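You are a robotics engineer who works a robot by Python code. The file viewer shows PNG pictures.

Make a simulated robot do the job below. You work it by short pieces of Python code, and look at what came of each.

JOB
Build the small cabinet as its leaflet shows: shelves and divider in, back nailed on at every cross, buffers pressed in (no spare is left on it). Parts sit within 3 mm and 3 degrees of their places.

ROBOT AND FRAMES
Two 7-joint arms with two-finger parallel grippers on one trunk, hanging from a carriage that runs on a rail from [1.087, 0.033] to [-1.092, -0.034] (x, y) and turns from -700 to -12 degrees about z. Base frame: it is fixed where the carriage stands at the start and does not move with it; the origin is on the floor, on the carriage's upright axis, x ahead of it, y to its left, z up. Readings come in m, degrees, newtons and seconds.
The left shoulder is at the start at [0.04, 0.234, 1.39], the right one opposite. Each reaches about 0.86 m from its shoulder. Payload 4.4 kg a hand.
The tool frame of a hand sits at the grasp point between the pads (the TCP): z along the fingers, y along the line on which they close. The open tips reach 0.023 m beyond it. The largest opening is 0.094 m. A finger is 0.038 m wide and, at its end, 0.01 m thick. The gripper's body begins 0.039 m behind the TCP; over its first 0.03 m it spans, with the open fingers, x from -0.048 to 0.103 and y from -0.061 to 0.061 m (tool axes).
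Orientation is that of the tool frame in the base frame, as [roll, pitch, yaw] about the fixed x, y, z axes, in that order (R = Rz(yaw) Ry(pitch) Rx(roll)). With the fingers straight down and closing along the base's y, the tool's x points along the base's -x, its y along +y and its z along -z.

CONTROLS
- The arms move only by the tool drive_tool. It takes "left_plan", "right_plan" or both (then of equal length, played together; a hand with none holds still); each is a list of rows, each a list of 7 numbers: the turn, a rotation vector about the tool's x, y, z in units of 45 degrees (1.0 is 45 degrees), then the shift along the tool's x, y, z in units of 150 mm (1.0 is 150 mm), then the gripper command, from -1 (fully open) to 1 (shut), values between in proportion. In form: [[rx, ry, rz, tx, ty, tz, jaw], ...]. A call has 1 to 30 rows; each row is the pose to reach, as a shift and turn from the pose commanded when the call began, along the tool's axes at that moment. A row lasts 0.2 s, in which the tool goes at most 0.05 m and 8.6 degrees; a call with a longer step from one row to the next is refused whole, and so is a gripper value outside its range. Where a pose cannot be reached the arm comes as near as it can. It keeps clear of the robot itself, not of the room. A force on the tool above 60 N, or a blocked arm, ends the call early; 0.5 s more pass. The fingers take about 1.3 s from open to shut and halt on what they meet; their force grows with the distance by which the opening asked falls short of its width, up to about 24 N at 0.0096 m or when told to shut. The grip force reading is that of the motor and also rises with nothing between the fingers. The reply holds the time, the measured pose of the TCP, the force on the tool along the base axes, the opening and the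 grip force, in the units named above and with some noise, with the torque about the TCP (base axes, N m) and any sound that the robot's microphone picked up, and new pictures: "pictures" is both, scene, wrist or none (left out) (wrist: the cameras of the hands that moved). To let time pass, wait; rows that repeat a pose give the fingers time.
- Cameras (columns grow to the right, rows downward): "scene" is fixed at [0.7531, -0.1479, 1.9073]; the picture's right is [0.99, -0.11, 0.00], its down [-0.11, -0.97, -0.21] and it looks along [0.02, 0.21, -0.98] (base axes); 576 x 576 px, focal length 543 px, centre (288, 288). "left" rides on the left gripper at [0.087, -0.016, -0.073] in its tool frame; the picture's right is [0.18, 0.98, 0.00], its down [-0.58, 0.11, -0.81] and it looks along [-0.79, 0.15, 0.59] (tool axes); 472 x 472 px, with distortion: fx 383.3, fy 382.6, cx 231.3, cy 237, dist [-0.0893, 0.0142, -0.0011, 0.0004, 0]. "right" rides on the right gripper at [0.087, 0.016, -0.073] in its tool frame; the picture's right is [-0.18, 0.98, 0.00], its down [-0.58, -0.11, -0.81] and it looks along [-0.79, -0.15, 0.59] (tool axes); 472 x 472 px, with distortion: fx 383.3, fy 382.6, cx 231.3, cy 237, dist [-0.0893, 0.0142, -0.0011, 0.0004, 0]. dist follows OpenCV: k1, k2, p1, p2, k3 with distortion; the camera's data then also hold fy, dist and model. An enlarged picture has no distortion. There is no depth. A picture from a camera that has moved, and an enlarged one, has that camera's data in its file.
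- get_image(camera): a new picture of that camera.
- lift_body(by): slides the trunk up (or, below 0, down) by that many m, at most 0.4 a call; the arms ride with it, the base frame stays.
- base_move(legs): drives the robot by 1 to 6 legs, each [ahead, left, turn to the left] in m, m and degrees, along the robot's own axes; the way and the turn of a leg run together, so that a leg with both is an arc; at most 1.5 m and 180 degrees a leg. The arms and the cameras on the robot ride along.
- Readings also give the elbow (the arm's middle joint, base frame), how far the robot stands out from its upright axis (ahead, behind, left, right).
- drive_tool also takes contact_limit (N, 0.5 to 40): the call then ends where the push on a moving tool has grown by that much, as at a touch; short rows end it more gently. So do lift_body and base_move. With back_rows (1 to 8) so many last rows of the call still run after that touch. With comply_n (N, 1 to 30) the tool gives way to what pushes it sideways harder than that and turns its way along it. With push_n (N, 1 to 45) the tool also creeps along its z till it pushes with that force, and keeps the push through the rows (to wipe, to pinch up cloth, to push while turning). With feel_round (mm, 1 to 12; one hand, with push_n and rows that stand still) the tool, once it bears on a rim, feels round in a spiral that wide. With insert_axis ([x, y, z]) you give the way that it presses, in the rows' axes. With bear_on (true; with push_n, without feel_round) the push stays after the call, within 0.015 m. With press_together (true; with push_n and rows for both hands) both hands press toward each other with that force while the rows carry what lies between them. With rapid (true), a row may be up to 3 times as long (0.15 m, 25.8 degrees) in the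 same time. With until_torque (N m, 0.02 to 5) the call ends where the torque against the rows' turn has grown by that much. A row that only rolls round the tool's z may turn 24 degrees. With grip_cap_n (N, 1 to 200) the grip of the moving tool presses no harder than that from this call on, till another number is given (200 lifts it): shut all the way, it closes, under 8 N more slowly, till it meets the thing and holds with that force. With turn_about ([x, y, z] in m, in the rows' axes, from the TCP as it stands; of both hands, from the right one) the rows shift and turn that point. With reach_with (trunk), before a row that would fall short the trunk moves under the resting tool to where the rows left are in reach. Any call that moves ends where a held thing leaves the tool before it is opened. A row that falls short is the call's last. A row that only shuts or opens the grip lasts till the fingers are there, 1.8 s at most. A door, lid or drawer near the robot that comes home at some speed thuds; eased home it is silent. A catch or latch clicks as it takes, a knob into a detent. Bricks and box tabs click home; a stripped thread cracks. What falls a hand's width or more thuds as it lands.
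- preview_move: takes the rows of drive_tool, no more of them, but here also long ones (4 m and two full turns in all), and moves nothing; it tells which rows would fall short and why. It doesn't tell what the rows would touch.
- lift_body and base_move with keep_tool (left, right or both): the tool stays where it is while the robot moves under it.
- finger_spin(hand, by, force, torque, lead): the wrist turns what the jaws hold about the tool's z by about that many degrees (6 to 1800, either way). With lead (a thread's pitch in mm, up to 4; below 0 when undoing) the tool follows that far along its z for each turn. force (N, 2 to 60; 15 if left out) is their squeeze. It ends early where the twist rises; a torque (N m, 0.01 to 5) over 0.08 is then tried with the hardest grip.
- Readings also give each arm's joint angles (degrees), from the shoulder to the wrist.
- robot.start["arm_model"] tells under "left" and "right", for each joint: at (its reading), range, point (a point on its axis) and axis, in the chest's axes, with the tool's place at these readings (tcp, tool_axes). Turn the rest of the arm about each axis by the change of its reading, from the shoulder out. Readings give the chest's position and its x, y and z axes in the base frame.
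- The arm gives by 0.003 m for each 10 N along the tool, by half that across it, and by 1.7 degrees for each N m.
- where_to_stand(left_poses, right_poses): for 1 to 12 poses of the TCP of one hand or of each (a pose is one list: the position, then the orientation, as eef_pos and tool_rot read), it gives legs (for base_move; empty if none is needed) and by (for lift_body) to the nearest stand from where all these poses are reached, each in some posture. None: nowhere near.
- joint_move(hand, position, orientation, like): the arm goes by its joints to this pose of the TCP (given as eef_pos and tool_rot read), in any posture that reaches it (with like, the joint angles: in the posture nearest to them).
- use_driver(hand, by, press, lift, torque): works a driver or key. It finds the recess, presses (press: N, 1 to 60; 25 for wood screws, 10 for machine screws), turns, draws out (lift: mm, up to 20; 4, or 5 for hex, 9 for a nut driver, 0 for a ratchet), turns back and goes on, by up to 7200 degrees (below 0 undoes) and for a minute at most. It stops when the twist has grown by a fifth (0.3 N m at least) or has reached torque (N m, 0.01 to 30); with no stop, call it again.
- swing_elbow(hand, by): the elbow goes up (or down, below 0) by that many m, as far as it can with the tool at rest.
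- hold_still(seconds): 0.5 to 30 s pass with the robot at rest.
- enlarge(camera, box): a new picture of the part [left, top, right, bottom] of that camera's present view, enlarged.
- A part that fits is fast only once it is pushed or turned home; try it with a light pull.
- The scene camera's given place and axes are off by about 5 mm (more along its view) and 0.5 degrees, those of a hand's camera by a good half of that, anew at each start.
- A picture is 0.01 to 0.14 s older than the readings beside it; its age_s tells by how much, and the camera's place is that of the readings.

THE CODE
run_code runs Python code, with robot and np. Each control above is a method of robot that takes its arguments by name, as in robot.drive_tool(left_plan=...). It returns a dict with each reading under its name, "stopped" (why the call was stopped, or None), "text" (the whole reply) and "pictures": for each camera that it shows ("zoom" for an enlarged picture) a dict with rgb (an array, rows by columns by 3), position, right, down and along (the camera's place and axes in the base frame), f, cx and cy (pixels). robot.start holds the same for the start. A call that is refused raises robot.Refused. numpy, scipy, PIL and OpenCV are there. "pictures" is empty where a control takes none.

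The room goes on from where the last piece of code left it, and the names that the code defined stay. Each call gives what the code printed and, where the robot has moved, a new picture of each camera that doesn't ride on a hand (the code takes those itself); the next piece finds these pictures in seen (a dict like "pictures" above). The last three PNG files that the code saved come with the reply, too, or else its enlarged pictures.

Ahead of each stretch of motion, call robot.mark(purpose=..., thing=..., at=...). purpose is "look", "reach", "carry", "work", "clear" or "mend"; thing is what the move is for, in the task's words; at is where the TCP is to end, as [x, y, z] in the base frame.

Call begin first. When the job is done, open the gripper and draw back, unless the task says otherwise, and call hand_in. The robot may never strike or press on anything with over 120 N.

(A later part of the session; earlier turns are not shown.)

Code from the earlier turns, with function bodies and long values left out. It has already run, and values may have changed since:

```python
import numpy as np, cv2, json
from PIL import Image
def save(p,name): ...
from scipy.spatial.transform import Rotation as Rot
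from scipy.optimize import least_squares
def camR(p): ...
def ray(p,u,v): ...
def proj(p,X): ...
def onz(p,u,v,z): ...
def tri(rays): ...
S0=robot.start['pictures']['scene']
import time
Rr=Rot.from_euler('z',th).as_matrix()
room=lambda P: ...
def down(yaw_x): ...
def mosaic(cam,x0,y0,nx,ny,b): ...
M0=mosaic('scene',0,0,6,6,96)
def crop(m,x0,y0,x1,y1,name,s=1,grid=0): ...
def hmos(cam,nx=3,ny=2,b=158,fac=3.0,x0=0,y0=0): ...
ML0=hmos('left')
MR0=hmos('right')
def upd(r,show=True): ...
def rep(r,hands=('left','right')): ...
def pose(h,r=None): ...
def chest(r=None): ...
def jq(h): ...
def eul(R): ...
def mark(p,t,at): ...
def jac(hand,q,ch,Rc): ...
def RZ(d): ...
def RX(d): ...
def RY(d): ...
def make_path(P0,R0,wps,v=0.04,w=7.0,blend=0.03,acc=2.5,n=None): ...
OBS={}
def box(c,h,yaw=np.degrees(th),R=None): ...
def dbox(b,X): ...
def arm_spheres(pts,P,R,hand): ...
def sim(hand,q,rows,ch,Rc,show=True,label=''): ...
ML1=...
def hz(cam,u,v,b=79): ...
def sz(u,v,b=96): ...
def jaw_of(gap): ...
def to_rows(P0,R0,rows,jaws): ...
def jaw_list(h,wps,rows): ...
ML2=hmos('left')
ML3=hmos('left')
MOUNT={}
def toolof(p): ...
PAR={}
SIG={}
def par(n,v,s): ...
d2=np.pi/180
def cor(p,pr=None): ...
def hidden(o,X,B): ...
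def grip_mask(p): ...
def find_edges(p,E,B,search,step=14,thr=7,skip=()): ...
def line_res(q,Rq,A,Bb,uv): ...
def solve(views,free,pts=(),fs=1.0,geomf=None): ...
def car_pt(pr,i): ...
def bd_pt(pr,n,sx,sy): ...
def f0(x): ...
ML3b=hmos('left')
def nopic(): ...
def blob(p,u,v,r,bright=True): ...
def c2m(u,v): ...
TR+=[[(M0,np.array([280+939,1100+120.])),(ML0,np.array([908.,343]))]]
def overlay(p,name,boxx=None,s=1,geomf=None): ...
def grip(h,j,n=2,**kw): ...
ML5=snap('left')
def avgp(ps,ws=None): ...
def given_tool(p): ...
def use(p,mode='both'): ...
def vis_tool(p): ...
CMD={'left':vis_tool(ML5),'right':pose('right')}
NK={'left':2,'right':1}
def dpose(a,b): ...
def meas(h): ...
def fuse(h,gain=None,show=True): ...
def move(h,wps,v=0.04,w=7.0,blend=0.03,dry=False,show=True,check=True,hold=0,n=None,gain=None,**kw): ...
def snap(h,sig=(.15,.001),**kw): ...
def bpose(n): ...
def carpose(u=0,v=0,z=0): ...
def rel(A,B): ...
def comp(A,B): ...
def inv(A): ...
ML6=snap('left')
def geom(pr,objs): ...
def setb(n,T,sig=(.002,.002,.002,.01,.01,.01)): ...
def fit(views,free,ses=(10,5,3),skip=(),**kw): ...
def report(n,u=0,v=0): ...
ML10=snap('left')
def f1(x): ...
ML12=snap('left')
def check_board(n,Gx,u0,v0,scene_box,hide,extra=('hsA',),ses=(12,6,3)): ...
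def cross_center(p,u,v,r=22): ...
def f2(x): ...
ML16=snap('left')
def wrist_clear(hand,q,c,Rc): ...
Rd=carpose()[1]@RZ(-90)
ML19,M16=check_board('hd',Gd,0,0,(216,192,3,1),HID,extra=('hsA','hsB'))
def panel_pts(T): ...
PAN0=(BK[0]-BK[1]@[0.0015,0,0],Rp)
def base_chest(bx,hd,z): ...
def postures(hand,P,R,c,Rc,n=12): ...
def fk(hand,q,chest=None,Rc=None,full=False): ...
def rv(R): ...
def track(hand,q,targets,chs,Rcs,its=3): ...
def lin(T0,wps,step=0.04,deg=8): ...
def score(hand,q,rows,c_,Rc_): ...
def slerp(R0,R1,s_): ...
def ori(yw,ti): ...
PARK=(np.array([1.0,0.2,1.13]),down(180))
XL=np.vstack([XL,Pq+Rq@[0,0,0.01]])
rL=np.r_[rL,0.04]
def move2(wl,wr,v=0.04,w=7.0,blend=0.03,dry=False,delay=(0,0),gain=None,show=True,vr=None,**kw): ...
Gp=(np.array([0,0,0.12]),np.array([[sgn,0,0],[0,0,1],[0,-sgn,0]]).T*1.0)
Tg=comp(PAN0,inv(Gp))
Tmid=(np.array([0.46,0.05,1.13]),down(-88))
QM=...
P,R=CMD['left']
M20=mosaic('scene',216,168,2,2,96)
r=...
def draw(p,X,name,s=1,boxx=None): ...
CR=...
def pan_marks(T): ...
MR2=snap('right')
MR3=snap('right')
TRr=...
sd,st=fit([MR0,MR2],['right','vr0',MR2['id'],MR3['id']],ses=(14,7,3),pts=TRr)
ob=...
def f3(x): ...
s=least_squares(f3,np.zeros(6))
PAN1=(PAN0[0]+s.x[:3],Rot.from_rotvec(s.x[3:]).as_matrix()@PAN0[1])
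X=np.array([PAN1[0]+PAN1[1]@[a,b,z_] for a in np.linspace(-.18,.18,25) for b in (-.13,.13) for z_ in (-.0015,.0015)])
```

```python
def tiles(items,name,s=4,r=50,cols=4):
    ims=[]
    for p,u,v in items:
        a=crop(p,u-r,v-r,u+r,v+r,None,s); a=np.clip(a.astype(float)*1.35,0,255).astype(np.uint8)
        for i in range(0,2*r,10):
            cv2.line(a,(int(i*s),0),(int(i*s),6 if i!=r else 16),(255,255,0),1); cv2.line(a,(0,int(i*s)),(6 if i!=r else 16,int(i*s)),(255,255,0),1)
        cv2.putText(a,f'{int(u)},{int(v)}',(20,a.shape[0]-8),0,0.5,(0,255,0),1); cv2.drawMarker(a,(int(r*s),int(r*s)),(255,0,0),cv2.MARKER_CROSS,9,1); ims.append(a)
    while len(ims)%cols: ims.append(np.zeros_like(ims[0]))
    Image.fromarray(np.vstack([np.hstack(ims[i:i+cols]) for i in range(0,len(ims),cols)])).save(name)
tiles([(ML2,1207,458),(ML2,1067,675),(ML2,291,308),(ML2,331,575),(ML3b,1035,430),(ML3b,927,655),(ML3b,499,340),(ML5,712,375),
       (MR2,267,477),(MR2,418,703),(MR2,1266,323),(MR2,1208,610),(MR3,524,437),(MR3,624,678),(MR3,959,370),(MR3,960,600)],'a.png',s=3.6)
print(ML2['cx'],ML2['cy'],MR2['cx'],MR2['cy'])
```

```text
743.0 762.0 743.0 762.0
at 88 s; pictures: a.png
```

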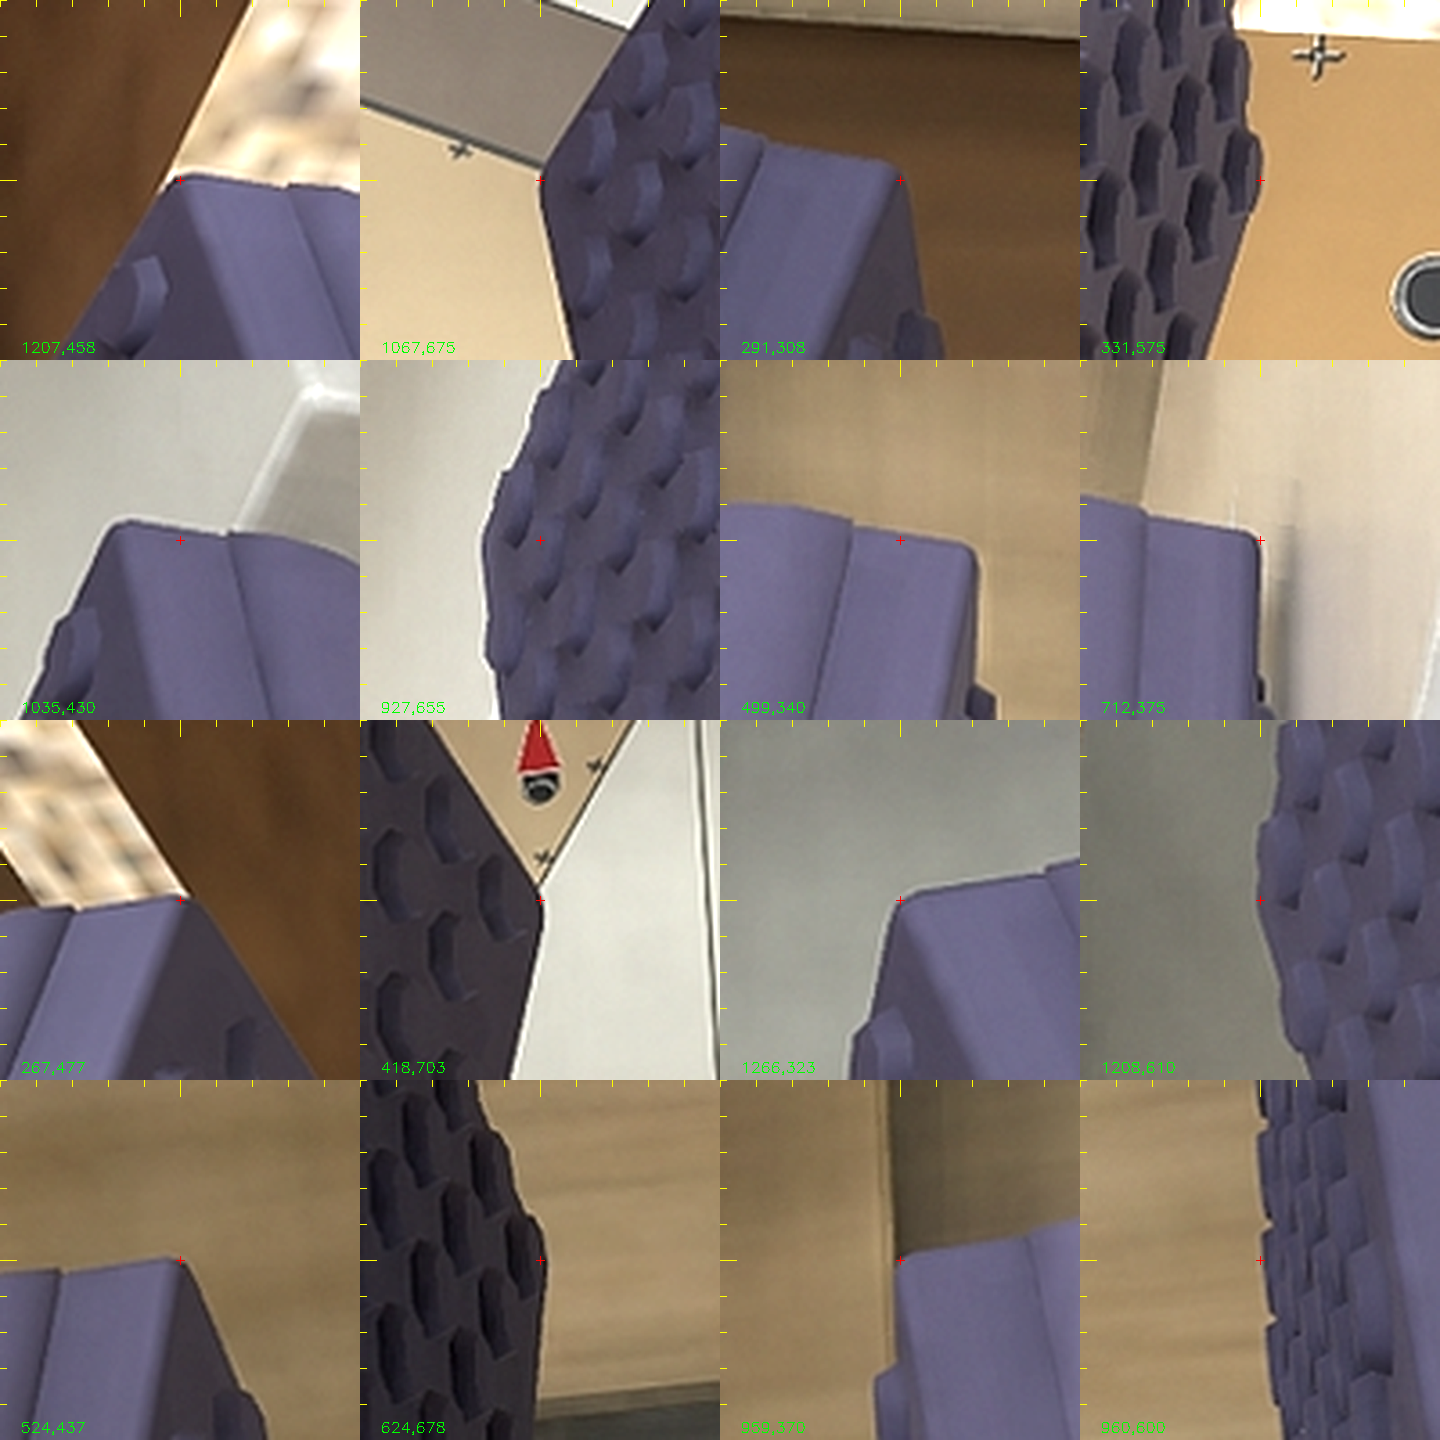

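```python
FING=[('left',0.094,1,1,(1206,456)),('left',0.094,-1,1,(1066,675)),('left',0.094,1,-1,(291,305)),('left',0.0505,1,1,(1018,424)),('left',0.0505,-1,1,(912,654)),('left',0.0505,1,-1,(521,342)),('left',0.0115,1,-1,(712,373)),
      ('right',0.0942,1,-1,(268,475)),('right',0.0942,-1,-1,(419,703)),('right',0.0942,1,1,(1266,321)),('right',None,1,-1,(524,436)),('right',None,-1,-1,(624,678)),('right',None,1,1,(958,368))]
par('fing',[0.019,0.0005,0.023,0.0355],[0.0007,0.0005,0.0003,0.001])
def toolcam(h,pr=None,f=1149.,cx=743.,cy=762.):
    pr=pr or PAR; t_,Rm=MOUNT[h]; c_=pr[h]; Rc_=Rm@Rot.from_rotvec(c_[:3]).as_matrix()
    return dict(position=t_+Rm@c_[3:],right=Rc_[:,0],down=Rc_[:,1],along=Rc_[:,2],f=f,cx=cx,cy=cy)
def fing_res(pr):
    w_,dl,zt_,g3=pr['fing']; tc={h:toolcam(h,pr) for h in ('left','right')}
    return np.concatenate([(proj(tc[h],[sx*w_,sy*((gp or g3)/2+dl),zt_])[0]-uv)/1.5 for h,gp,sx,sy,uv in FING])
import inspect
def solve(views,free,pts=(),fs=1.0,geomf=None,extra=None):
    geomf=geomf or geom
    sl={};i=0
    for n in free: sl[n]=slice(i,i+len(PAR[n])); i+=len(PAR[n])
    x0=np.concatenate([PAR[n] for n in free]); mu=np.concatenate([SIG[n][0] for n in free]); sg=np.concatenate([SIG[n][1] for n in free])
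    allo=set(o for p in views for o in p.get('objs',()))
    def f(x,raw=False):
        pr=dict(PAR); pr.update({n:x[sl[n]] for n in free}); res=[]; E,_=geomf(pr,allo); rr=[]
        for p in views:
            q=cor(p,pr); Rq=np.array([q['right'],q['down'],q['along']]).T; r1=[]
            for n,uv in p.get('obs',()):
                d=line_res(q,Rq,*E[n],uv); r1.append(d); res.append(np.sign(d)*np.sqrt(2*fs*(np.sqrt(fs*fs+d*d)-fs))/0.6/np.sqrt(max(1,len(uv)/3)))
            rr.append(np.concatenate(r1) if r1 else np.zeros(1))
        for tr in pts:
            qs=[cor(p,pr) for p,uv in tr]; X,_=tri([ray(q,*uv) for q,(p,uv) in zip(qs,tr)])
            res.append(np.concatenate([proj(q,X)[0]-uv for q,(p,uv) in zip(qs,tr)])/1.0)
        if extra: res.append(extra(pr))
        if raw: return rr
        return np.concatenate(res+[(x-mu)/sg])
    s=least_squares(f,x0,x_scale=np.minimum(sg,0.002),max_nfev=25)
    for n in free: PAR[n]=s.x[sl[n]]
    C=np.sqrt(np.diag(np.linalg.inv(s.jac.T@s.jac)))
    return {n:C[sl[n]] for n in free},[(len(r_),round(float(np.median(np.abs(r_))),2),round(float(np.sqrt(np.mean(r_**2))),2)) for r_ in f(s.x,True)]
def caronly(p):
    q=dict(p); q['objs']=('car',); q['obs']=[o for o in p['obs'] if o[0][0]=='c']; q.pop('cmd',None); use(q); SIG[q['id']]=(np.zeros(6),np.array([.13*d2]*3+[.0007]*3)); return q
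GV=[M0,ML0,ML2,ML3]+[caronly(p) for p in (ML6,ML10,ML12,ML16,ML19,MR0,MR2)]
gids=[p['id'] for p in GV[1:]]+[ML1['id'],MR3['id']]
old={n:v.copy() for n,v in PAR.items()}
t=time.time(); sd,st=solve(GV,['scene','left','right','fing','car','card','s1','s2','dv','bd']+gids,TR[::2]+TRr,extra=fing_res); print(time.time()-t,st,(fing_res(PAR)*1.5).round(1))
for n in ['scene','left','right']+gids: print('  ',n,np.degrees(PAR[n][:3]).round(2),(PAR[n][3:]*1000).round(1))
for n in ('car','card','s1','bd','fing'): print('  ',n,PAR[n],sd[n])
s=least_squares(f2,[0.403,0.125,0.905,0,0,0.032]); BK=(s.x[:3],Rot.from_euler('xyz',s.x[3:6]).as_matrix())
PAN0=(BK[0]-BK[1]@[0.0015,0,0],BK[1]@np.array([[0,-1,0],[0,0,-1],[1,0,0]]).T)
ob=[((.09,-.1225),(944,20)),((0,-.1225),(900,420)),((-.09,-.1225),(877,629)),((-.1725,-.042),(831,587)),((-.1725,.042),(803,454)),((-.1725,.1225),(782,349))]
s=least_squares(f3,np.zeros(6)); print(s.x,s.fun.round(1)); PAN1=(PAN0[0]+s.x[:3],Rot.from_rotvec(s.x[3:]).as_matrix()@PAN0[1]); print('top centre',PAN1[0]+PAN1[1]@[0,-.13,0],PAN0[0]+PAN0[1]@[0,-.13,0])
X=np.array([PAN1[0]+PAN1[1]@[a,b,z_] for a in np.linspace(-.18,.18,25) for b in (-.13,.13) for z_ in (-.0015,.0015)])
draw(MR3,X,'b.png',0.8)
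```

```text
75.44185996055603 [(920, 0.14, 0.29), (398, 0.26, 0.45), (245, 0.09, 0.22), (248, 0.43, 0.9), (186, 0.05, 0.13), (162, 0.06, 0.23), (120, 0.05, 0.12), (149, 0.14, 0.25), (126, 0.06, 0.12), (24, 0.03, 0.2), (72, 0.25, 0.91)] [-0.  -0.1  0.4 -0.4  1.4 -0.7  0.   0.7 -0.1  0.1 -1.8 -0.1 -0.2  0.9  0.5 -0.3 -1.3  0.6  0.1 -0.4  0.5 -0.9  0.8  0.8 -0.7  0.3]
   scene [-0.01  0.37  0.22] [-5.1 -0.   0.5]
   left [ 0.03  0.17 -0.31] [-0.2  3.3 -4.9]
   right [-0.04 -0.1  -0.14] [-2.4 -1.6  4.3]
   v1 [ 0.03 -0.17  0.02] [ 0.6  0.4 -0.1]
   v2 [0.06 0.02 0.08] [ 0.  -0.6 -0. ]
   v3 [-0.17  0.06 -0.13] [ 0.8 -0.9 -0.8]
   v11 [-0.02  0.02  0.04] [0.  0.  0.3]
   v15 [0.05 0.01 0.03] [-0.3  0.1  0.3]
   v17 [0.02 0.02 0.05] [ 0.3  0.2 -0. ]
   v22 [-0.01  0.03 -0.04] [-0.7  0.4  0.1]
   v26 [ 0.03  0.05 -0.03] [-0.2  0.6 -0.2]
   vr0 [ 0.04 -0.04 -0.02] [-0.  -0.1  0.1]
   v30 [-0.03  0.   -0.04] [-0.4  0.4  0.3]
   v4 [ 0.07  0.05 -0.08] [-0.  -0.2 -0.1]
   v31 [-0.    0.02  0.02] [0.1 0.  0.2]
   car [0.8377 0.1108 0.8821 0.0319] [0.0003 0.0003 0.0005 0.0011]
   card [0.1801 0.1301 0.0149 0.1098 0.0581 0.0065 0.005  0.0974] [0.0002 0.0002 0.     0.0002 0.0001 0.     0.     0.0002]
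   s1 [ 0.5815  0.1327  0.8753  0.0324 -0.0027] [0.0003 0.0003 0.0005 0.0012 0.0015]
   bd [0.1186 0.1685 0.0058 0.095  0.0066] [0.0001 0.0002 0.     0.01   0.    ]
   fing [0.0186 0.0011 0.023  0.0398] [0.0001 0.0001 0.0003 0.0002]
[-0.0001  0.0016 -0.0011 -0.0005 -0.0011  0.0013] [ 0.  -0.3 -0.1  0.7  0.  -0.1 -0.3 -0.8  0.2 -0.6  0.   1.3 -0.   0.5 -0.3 -0.3 -0.   0.3]
top centre [0.3976 0.1285 1.0366] [0.3978 0.1268 1.0377]
at 88 s; pictures: b.png
```

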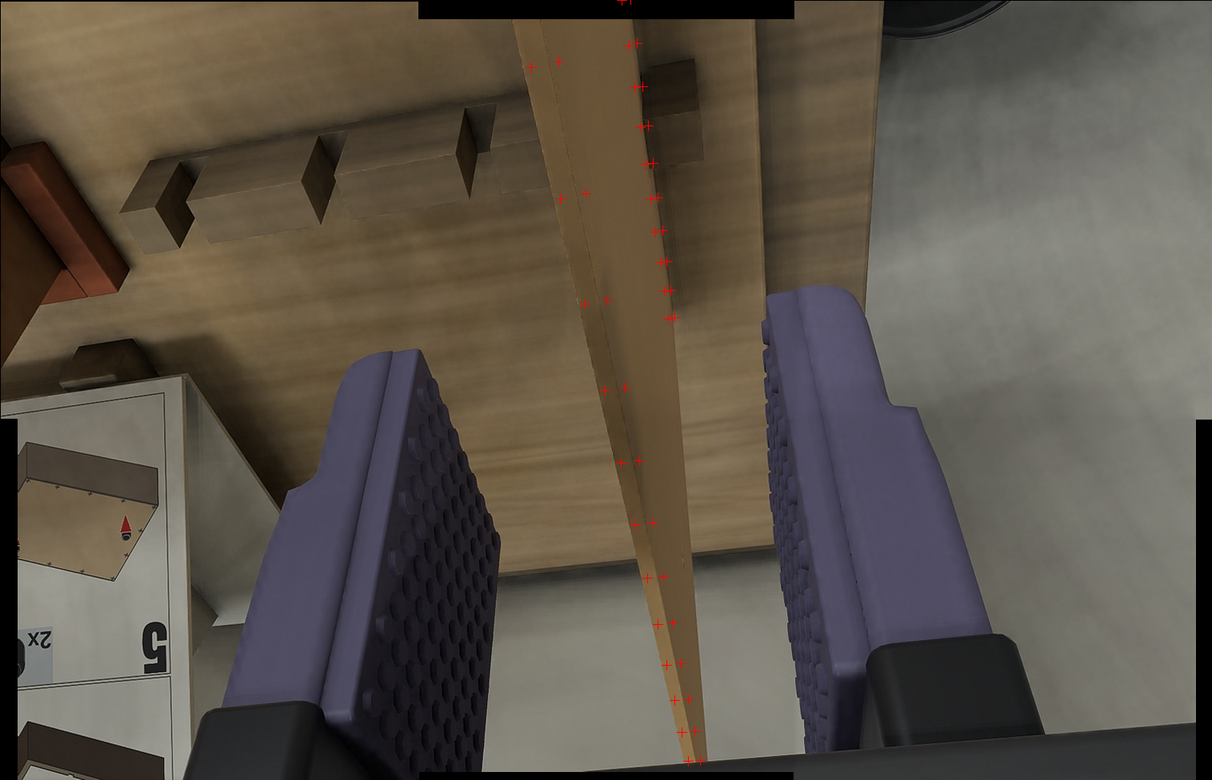

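```python
PAN=avgp([PAN0,PAN1]); Rcar=carpose()[1]
OBS['carcass']=box(carpose(0,0,-0.053)[0],[0.181,0.131,0.056]); OBS['bench']=box(Rr@[0.845,0.19,0.386],[0.52,0.30,0.386]); OBS.pop('back')
Tg=comp(PAN,inv(Gp)); Tg=(Tg[0]-[0.0004,0,0],Tg[1]); print(Tg[0],eul(Tg[1]))
move('right',[(Tg[0]+[-0.0003,0,0.02],Tg[1],jaw_of(0.02)),(Tg[0],Tg[1],jaw_of(0.012))],v=0.015,blend=0.008)
grip('right',1.0,1)
MR4=snap('right'); save(MR4,'a.png')
Tp=comp(carpose(0,-0.037,0.0015),inv(Gp)); Thi=(Tp[0]+[0,0,0.145],Tp[1]); P,R=CMD['right']
WB=[(P+R@[0,0,-0.06],R),(np.array([0.49,-0.06,1.145]),ori(0.36,0.33)),(np.array([0.85,-0.045,1.065]),ori(1,0.84)),Thi]
rows=make_path(P,R,WB,v=0.035,w=6,blend=0.03); X=np.vstack([panel_pts(comp(r_[:2],Gp)) for r_ in rows[3:]])
print(dbox(OBS['carcass'],X).min(),X[:,2].min(),(np.linalg.norm(X[:,None]-XL[None],axis=2)-rL).min())
sim('right',jq('right'),rows,*chest()); print(robot.preview_move(right_plan=to_rows(P,R,rows[::2],[1]*99))['text'])
```

```text
[0.3974 0.1277 1.0272] [-179.12992598437484, 0.018669856090454313, -88.22207500353524]
sim 6 rows q [-30.   1. -81.  86. -31. -81.  -8.] elb [ 0.373 -0.19   1.264] err 0.0 0.0 margin 24.0 j 2 {}
t=90.4 stopped=None base=[0.5189, 0.0149, -1.2] chest_z=1.5901
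 right: p=[0.3979, 0.1271, 1.0282] rot=[-179.2, 0.0, -88.2] F=[-0.3, 0.1, -1.1] T=[-0.03, -0.01, 0.0] gap=0.0162 grip=0.0 q=[-30.3, 1.0, -80.8, 86.7, -30.8, -81.5, -8.8] elb=[0.3717, -0.1923, 1.2648]
 extra: {"right joints allow a turn about the tool's z of": [110.0, -170.0]}
  vs cmd: tcp [ 0.5 -0.6  1. ] [-0.02  0.07  0.02] cam [0.3 0.2 1.2] [ 0.02  0.12 -0.19] fk [1.3 0.3 0.7] [ 0.02  0.13 -0.02]
t=91.0 stopped=None base=[0.5189, 0.0149, -1.2] chest_z=1.5901
 right: p=[0.398, 0.1271, 1.0282] rot=[-179.2, 0.0, -88.2] F=[0.4, -0.1, 0.2] T=[0.0, 0.0, 0.0] gap=0.0025 grip=24.0 q=[-30.3, 1.0, -80.8, 86.7, -30.9, -81.5, -8.8] elb=[0.3717, -0.1923, 1.2648]
 extra: {'left_mean force': [-0.23, -0.32, 0.18], 'right_mean force': [-0.19, -0.25, 0.21], "right joints allow a turn about the tool's z of": [110.0, -170.0]}
0.041011777338420756 0.8433713292720219 0.05302823504043023
 26 rows q [ 19.  26. -71.  62. -23.  59. -50.] elb [ 0.674 -0.358  1.261] err 0.0 0.0 margin 13.0 j 4 {}
every row is in reach
at 91 s; pictures: scene, a.png
```

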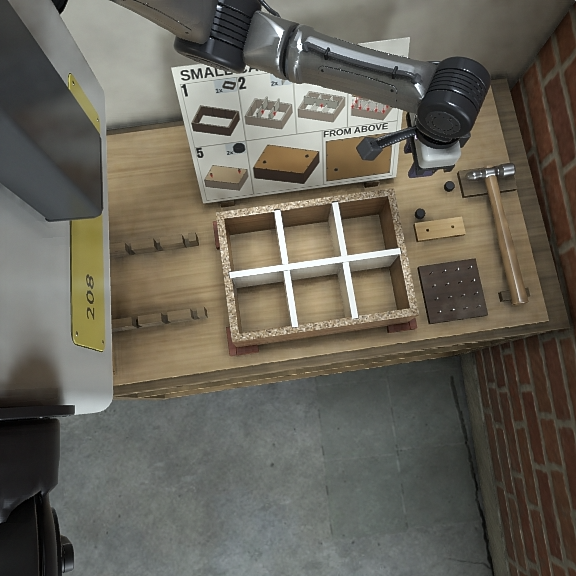

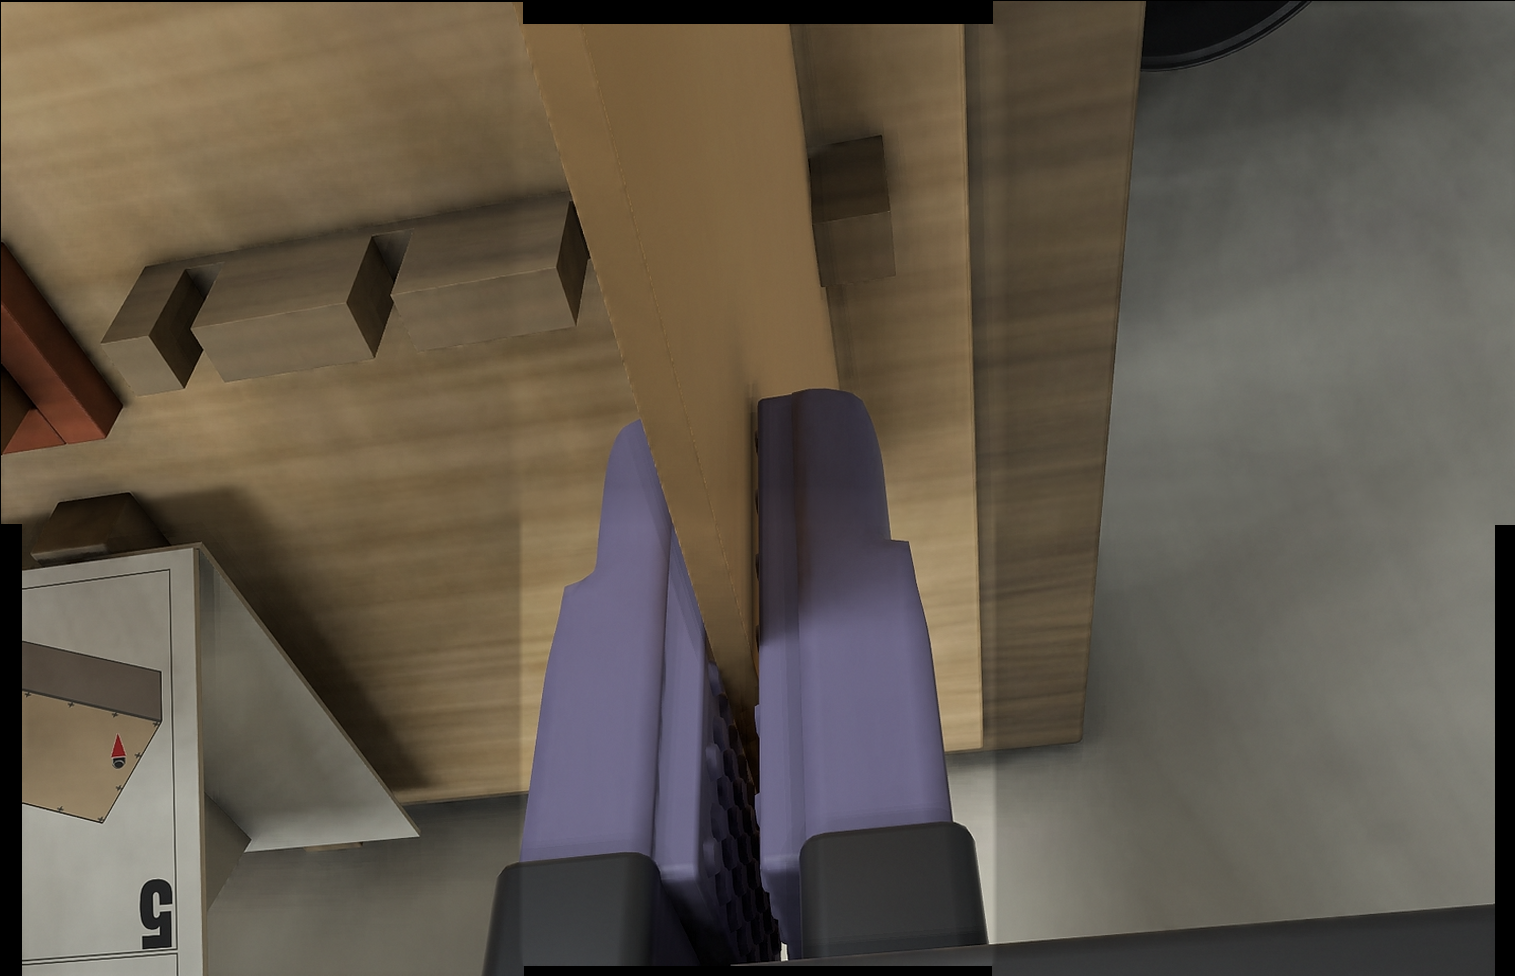

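```python
mark('carry','back',Tp[0])
WB[0]=(P+R@[0,0,-0.08],R)
move('right',WB,v=0.033,w=5.5,blend=0.025,hold=1)
MR5=snap('right'); save(MR5,'a.png')
```

```text
sim 30 rows q [ 18.  26. -71.  62. -23.  59. -50.] elb [ 0.673 -0.358  1.261] err 0.0 0.0 margin 13.0 j 4 {}
t=97.4 stopped=None base=[0.5189, 0.0149, -1.2] chest_z=1.59
 right: p=[0.8428, -0.0467, 1.0294] rot=[-90.3, -0.1, 1.5] F=[1.4, -0.9, -2.3] T=[-0.21, 0.0, 0.02] gap=0.0025 grip=23.7 q=[18.2, 25.7, -70.5, 62.0, -23.9, 58.4, -49.9] elb=[0.6719, -0.359, 1.2617]
 extra: {"right joints allow a turn about the tool's z of": [260.0, -140.0]}
  vs cmd: tcp [ 0.1 -0.6  0.8] [-0.3  -0.11 -0.33] cam [ 1.1 -0.6 -1.4] [-0.33 -0.12 -0.29] fk [ 1.5  0.3 -1. ] [-0.35 -0.23 -0.34]
at 97 s; pictures: scene, a.png
```

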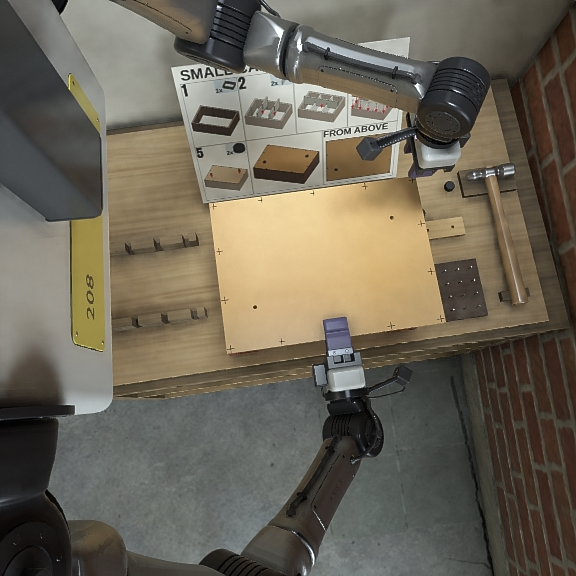

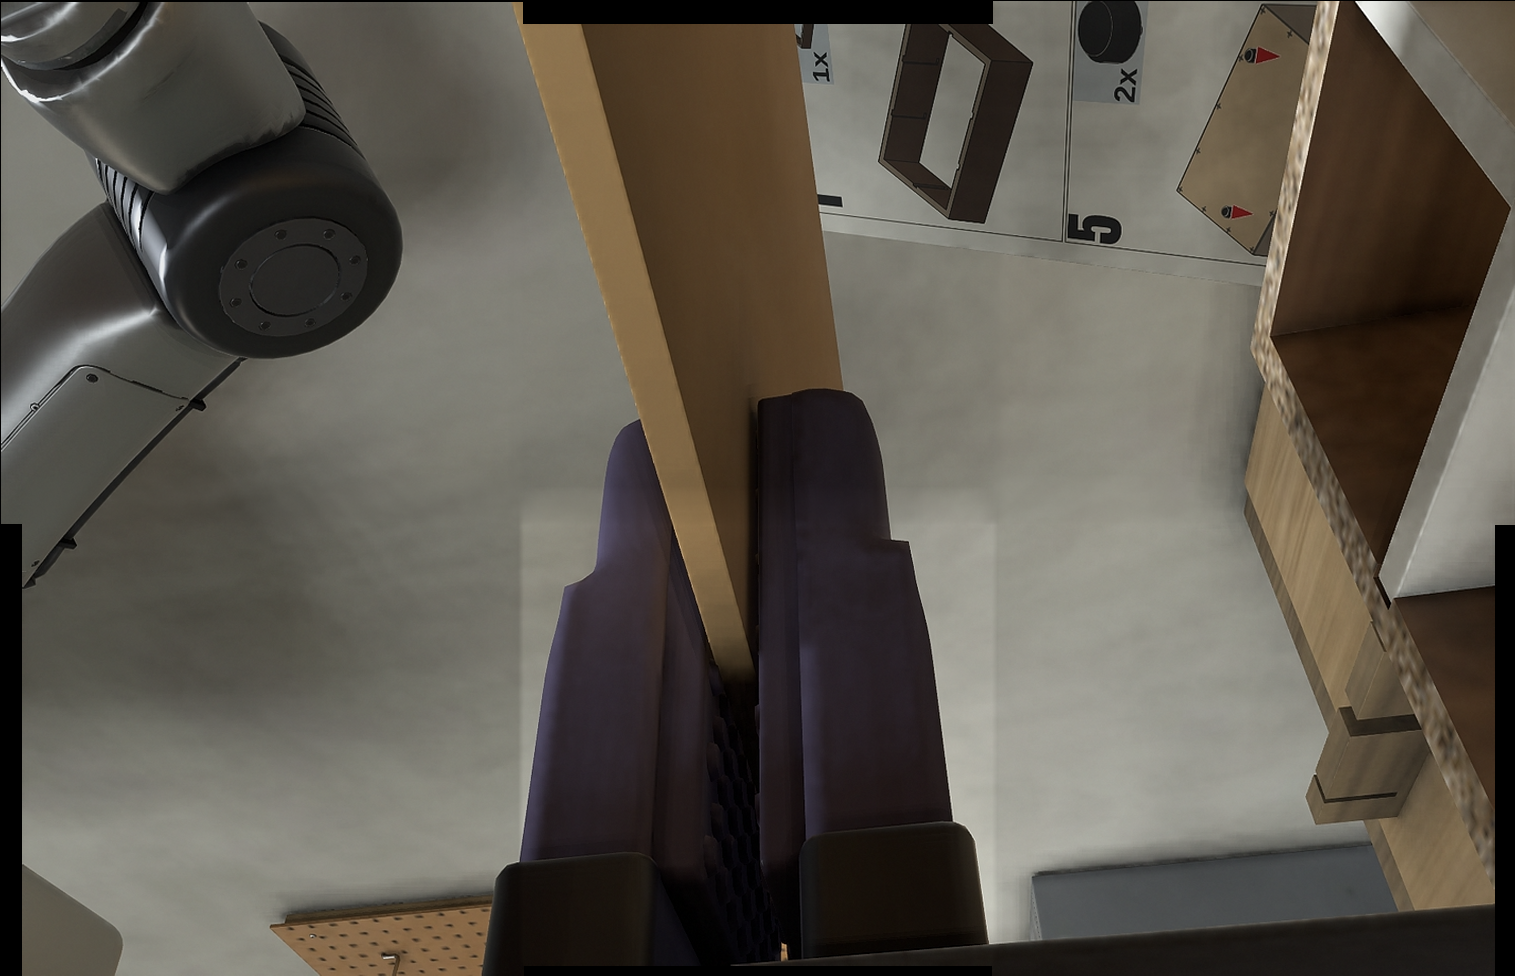

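```python
o_,d_=ray(cor(dict(S0,cam='scene')),171,67); A_=o_+d_*0.946/(d_@camR(S0)[:,2]); print('leaflet top left',A_)
OBS['leaflet']=box((A_+np.array([0.6213,0.2886,0.7982]))/2+Rcar@[0.21,0,0],[0.212,np.linalg.norm(A_-[0.6213,0.2886,0.7982])/2,0.004],R=RZ(1.8)@RX(60))
c,Rc=chest()
for dz in (0.10,0.125):
    c2=c-[0,0,dz]; Pl,Rl=CMD['left']; sim('left',jq('left'),[(Pl-[0,0,dz],Rl)],c2,Rc,label='left')
    Pr,Rr_=CMD['right']; sim('right',jq('right'),make_path(Pr-[0,0,dz],Rr_,[Tp,(Tp[0]-[0,0.04,0],Tp[1])]),c2,Rc,label='right')
geom1=geom
def geom(pr,objs):
    E,B=geom1(pr,[o for o in objs if o!='pan'])
    if 'pan' in objs:
        x,y,z,yw,ln,pt=pr['pan']; a,b,t_=pr['pd']; R=Rot.from_euler('xyz',[pt,ln,yw]).as_matrix(); O=np.array([x,y,z])
        for s in (-1,1):
            E[f'py{s}']=(O+R@[-a,s*b,t_],O+R@[a,s*b,t_]); E[f'px{s}']=(O+R@[s*a,-b,t_],O+R@[s*a,b,t_])
        B.append((O,R,np.array([a,b,t_])))
    return E,B
par('pd',[0.18,0.13,0.0015],[.0003,.0003,.0001])
def find_cross(p,uv,r):
    u,v=uv
    for it in range(3):
        x0,y0=int(round(u-r)),int(round(v-r))
        if x0<0 or y0<0 or x0+2*r+1>p['rgb'].shape[1] or y0+2*r+1>p['rgb'].shape[0]: return None
        g_=p['rgb'][y0:y0+2*r+1,x0:x0+2*r+1].astype(float); m=((g_[...,0]<np.median(g_[...,0])*0.5)).astype(np.uint8)
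        n_,lab,st_,ce=cv2.connectedComponentsWithStats(m)
        if n_<2: return None
        i=1+np.argmin([np.linalg.norm(ce[j]-[r,r])+(100 if st_[j,4]<25 else 0) for j in range(1,n_)]); u,v=ce[i]+[x0,y0]
    return np.array([u,v]),st_[i]
M21=mosaic('scene',192,168,3,2,96); T=comp(CMD['right'],Gp)
FC=[find_cross(M21,uv,26) for uv in proj(cor(M21),pan_marks(T)[:16])]
LOC=np.array(CR+[(.125,.06),(-.125,-.06)])
def f4(x):
    R=Rot.from_euler('xyz',x[3:]).as_matrix(); X=x[:3]+np.c_[LOC,np.full(16,.0015)]@R.T
    return np.concatenate([uv-f[0] for uv,f in zip(proj(cor(M21),X),FC) if f is not None])
s=least_squares(f4,np.r_[T[0],0,0,0.03],loss='soft_l1'); print(s.x,np.degrees(s.x[3:]),s.fun.reshape(-1,2).round(1).tolist())
Tf=(s.x[:3],Rot.from_euler('xyz',s.x[3:]).as_matrix()); print('vs expected',dpose(Tf,T))
print((np.array([(onz(cor(M21),*f[0],Tf[0][2]+.0015)-Tf[0])@Tf[1] for f in FC if f is not None])*1000).round(1)[:,:2].tolist())
draw(M21,pan_marks(Tf),'a.png',0.8)
```

```text
leaflet top left [0.6162 0.4428 1.0607]
left 1 rows q [  19.   19.  -30.   93.   26. -100.   31.] elb [0.714 0.356 1.161] err 0.0 0.0 margin 15.0 j 6 {'leaflet': (0.044, 'elbow')}
right 5 rows q [ 19.  21. -70.  44. -23.  72. -56.] elb [ 0.68  -0.329  1.153] err 0.0 0.0 margin 42.0 j 4 {}
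left 1 rows q [  19.   19.  -30.   93.   26. -100.   31.] elb [0.714 0.356 1.136] err 0.0 0.0 margin 15.0 j 6 {'leaflet': (0.027, 'elbow')}
right 3 rows q [ 18.  26. -70.  55. -23.  66. -52.] elb [ 0.672 -0.359  1.136] err 0.0 0.0 margin 47.0 j 2 {}
[ 0.8402  0.0739  1.0284 -0.0121 -0.0013  0.0277] [-0.6949 -0.0739  1.5876] [[-0.1, -0.1], [0.1, -0.2], [0.1, 0.0], [0.2, 0.2], [0.0, -0.1], [0.1, 0.0], [-0.2, 0.3], [0.1, 0.2], [-0.6, -1.6], [0.1, -0.1], [0.1, 0.1], [0.1, 0.2], [0.0, 0.4], [0.1, 0.0], [-0.1, -0.2]]
vs expected (array([ 1.1,  0.2, -0. ]), array([-0.63, -0.07, -0.18]))
[[-172.6, -122.4], [-172.4, 121.8], [-90.0, -122.3], [-90.1, 121.9], [-0.2, 121.9], [90.3, -122.3], [89.8, 122.0], [173.0, -122.2], [172.2, 121.5], [-172.6, -42.0], [-172.5, 41.8], [172.7, -41.8], [172.4, 42.0], [124.8, 59.8], [-125.0, -60.0]]
at 97 s; pictures: a.png
```

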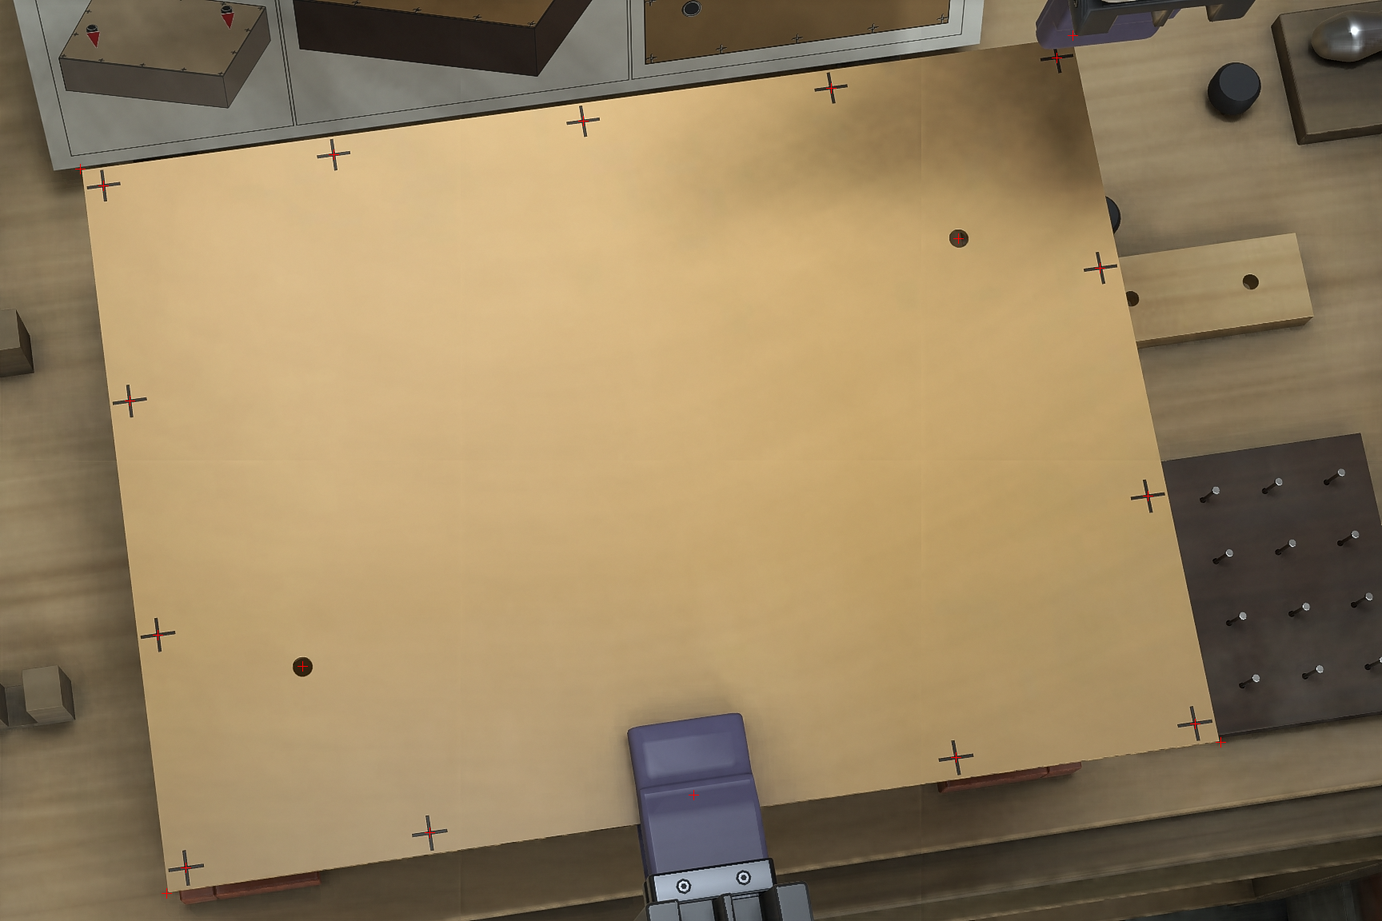

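```python
def lift(by,keep=None):
    r=upd(robot.lift_body(by=by,**({'keep_tool':keep} if keep else {})),False); rep(r)
    for h in CMD:
        if keep not in (h,'both'): CMD[h]=(CMD[h][0]+[0,0,by],CMD[h][1])
        NK[h]=1; fuse(h)
    return r
def panel_fit(T,fixz=False,box_=(192,168,3,2)):
    m=mosaic('scene',*box_,96); uv0=proj(cor(m),pan_marks(T)[:16]); FC=[find_cross(m,uv,22) for uv in uv0]
    FC=[f if f is not None and np.linalg.norm(f[0]-u)<18 and (max(f[1][2:4])<50) and (min(f[1][2:4])>(28 if i<14 else 15)) else None for i,(f,u) in enumerate(zip(FC,uv0))]
    def f4(x):
        R=Rot.from_euler('xyz',x[3:]).as_matrix(); X=x[:3]+np.c_[LOC,np.full(16,.0015)]@R.T
        return np.concatenate([uv-f[0] for uv,f in zip(proj(cor(m),X),FC) if f is not None]+([(x[2:5]-[PAR['car'][2]+.0015,0,0])*[1e5,1e4,1e4]] if fixz else []))
    s=least_squares(f4,np.r_[T[0],0,0,0.03],loss='soft_l1',f_scale=0.5); Tf=(s.x[:3],Rot.from_euler('xyz',s.x[3:]).as_matrix())
    d=rel(carpose(),Tf); print('panel vs carcass mm',(d[0]*1000).round(1),'deg',np.round(eul(d[1]),2),'marks',sum(f is not None for f in FC),'med res',np.median(np.abs(s.fun)).round(2))
    return Tf,m
LOC[:14,1]*=0.9985
Gp=rel(CMD['right'],Tf)
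lift(-0.10)
Th=comp(carpose(0,-0.037,0.0015+0.004),inv(Gp))
move('right',[(Th[0]+[0,0,0.015],Th[1]),Th],v=0.015,blend=0.005,hold=1)
Tf,M22=panel_fit(comp(CMD['right'],Gp)); draw(M22,pan_marks(Tf),'a.png',0.6)
```

```text
t=99.1 stopped=None base=[0.5189, 0.0149, -1.2] chest_z=1.489
 left: p=[1.0001, 0.1999, 1.0301] rot=[179.8, 0.1, -180.0] F=[0.2, -0.8, -0.7] T=[-0.01, 0.01, 0.04] gap=0.0309 grip=0.1 q=[19.5, 19.5, -30.3, 93.1, 26.4, -100.3, 31.4] elb=[0.712, 0.3557, 1.1625]
 right: p=[0.8441, -0.0465, 0.9273] rot=[-90.0, 0.1, 2.0] F=[0.5, 0.1, -1.8] T=[-0.21, -0.02, 0.01] gap=0.0025 grip=24.5 q=[18.7, 25.6, -71.2, 61.6, -23.3, 59.1, -49.8] elb=[0.6772, -0.3558, 1.161]
  vs cmd: tcp [0.6 0.3 0.4] [ 0.15 -0.08 -0.07] cam [-0.5  1.6  1.2] [ 0.16 -0.11  0.21] fk [ 1.   0.  -1.2] [ 0.15  0.01 -0.03]
  vs cmd: tcp [ 1.3 -0.3 -1.3] [0.06 0.12 0.24] cam [0.2 0.5 0.6] [0.01 0.28 0.24] fk [ 2.1  0.6 -1. ] [0.13 0.16 0.24]
sim 7 rows q [ 19.  18. -71.  45. -23.  68. -55.] elb [ 0.682 -0.312  1.147] err 0.0 0.0 margin 41.0 j 2 {}
t=100.7 stopped=None base=[0.5189, 0.0149, -1.2] chest_z=1.489
 right: p=[0.8419, -0.0462, 0.8855] rot=[-89.4, -0.1, 2.1] F=[0.4, -1.0, -1.7] T=[-0.24, 0.01, 0.0] gap=0.0025 grip=23.8 q=[19.0, 17.9, -70.4, 44.2, -23.1, 68.6, -55.2] elb=[0.6821, -0.3103, 1.1473]
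 extra: {"right joints allow a turn about the tool's z of": [250.0, -120.0]}
  vs cmd: tcp [-0.   0.1 -0.8] [-0.03 -0.15  0.1 ] cam [-0.2  1.3  1.1] [0.08 0.1  0.15] fk [ 1.5  0.4 -0.7] [ 0.03 -0.11  0.08]
panel vs carcass mm [ -1.5 -36.9   6.8] deg [0.67 0.14 0.34] marks 14 med res 0.1
at 101 s; pictures: scene, a.png
```

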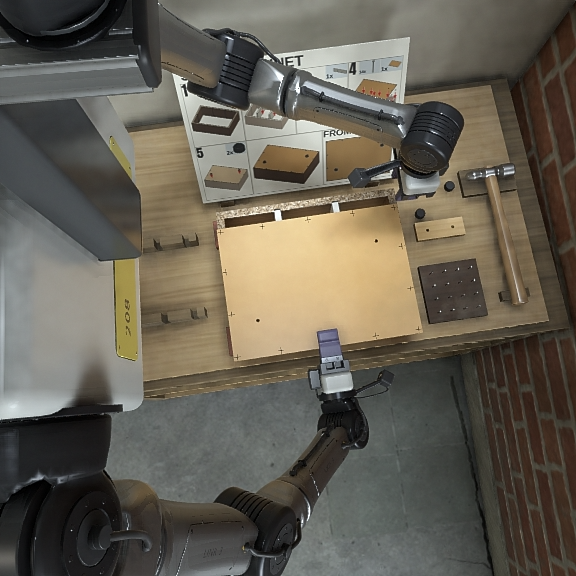

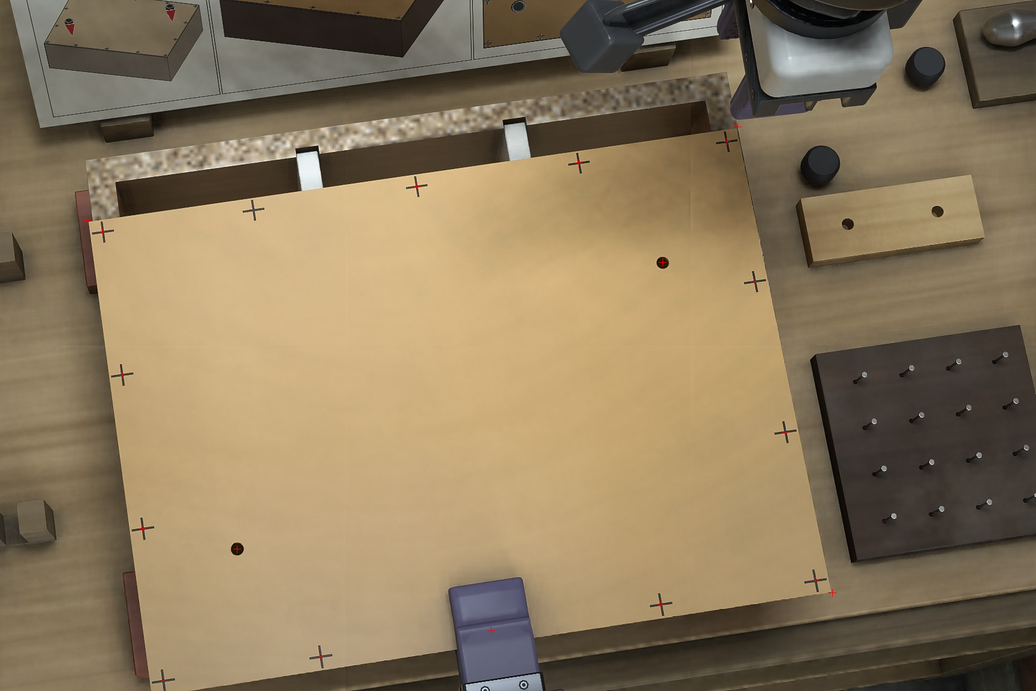

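```python
d=rel(carpose(),Tf); Tf2=(Tf[0],Rcar@Rot.from_euler('xyz',[0.4,0.05,0.34],degrees=True).as_matrix())
Gq=rel(CMD['right'],Tf2); Tl=comp(carpose(0,-0.036,0.0015),inv(Gq)); print(dpose(Tl,CMD['right']))
move('right',[(Tl[0]+[0,0,0.002],Tl[1]),Tl],n=5,blend=0.001,check=False,gain=0,hold=1)
Tf,M22=panel_fit(comp(CMD['right'],Gq),fixz=True,box_=(192,180,3,2)); nopic()
```

```text
(array([ 0.8,  0.9, -4.5]), array([-0.4 , -0.06, -0.34]))
t=102.2 stopped=None base=[0.5189, 0.0149, -1.2] chest_z=1.4891
 right: p=[0.843, -0.0452, 0.8829] rot=[-89.1, 0.0, 1.6] F=[-1.9, -1.5, 8.0] T=[0.03, 0.02, -0.04] gap=0.0025 grip=24.1 q=[19.0, 16.9, -70.1, 42.3, -22.8, 69.4, -55.8] elb=[0.6833, -0.3025, 1.1465]
 extra: {"right joints allow a turn about the tool's z of": [250.0, -120.0]}
  vs cmd: tcp [ 0.3 -0.   1. ] [ 0.66  0.03 -0.1 ] cam [-0.2 -0.8  2.1] [ 0.68  0.16 -0.06] fk [1.5 0.5 0.6] [ 0.65  0.03 -0.11]
panel vs carcass mm [  1.1 -35.5   1.5] deg [ 0.   -0.   -0.25] marks 15 med res 1.22
at 102 s; pictures: scene, z.png
```

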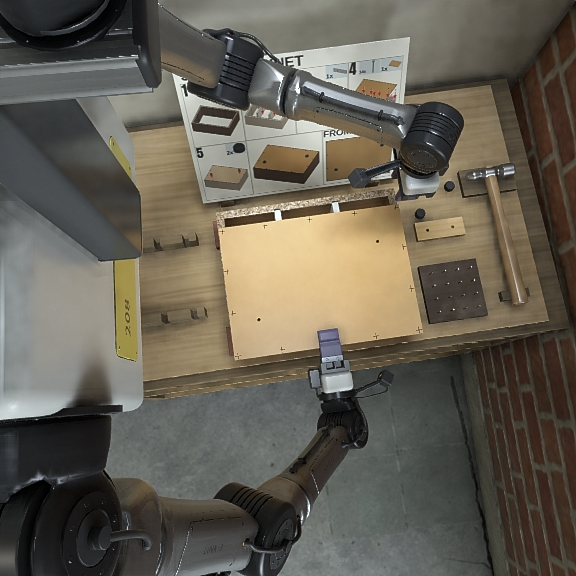

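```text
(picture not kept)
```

```python
Tf,M22=panel_fit(comp(CMD['right'],Gq),fixz=False,box_=(192,180,3,2)); nopic()
MR6=snap('right'); save(MR6,'a.png')
```

```text
panel vs carcass mm [  0.8 -36.2   4.4] deg [ 0.95  0.14 -0.17] marks 15 med res 0.12
at 102 s; pictures: z.png, a.png
```

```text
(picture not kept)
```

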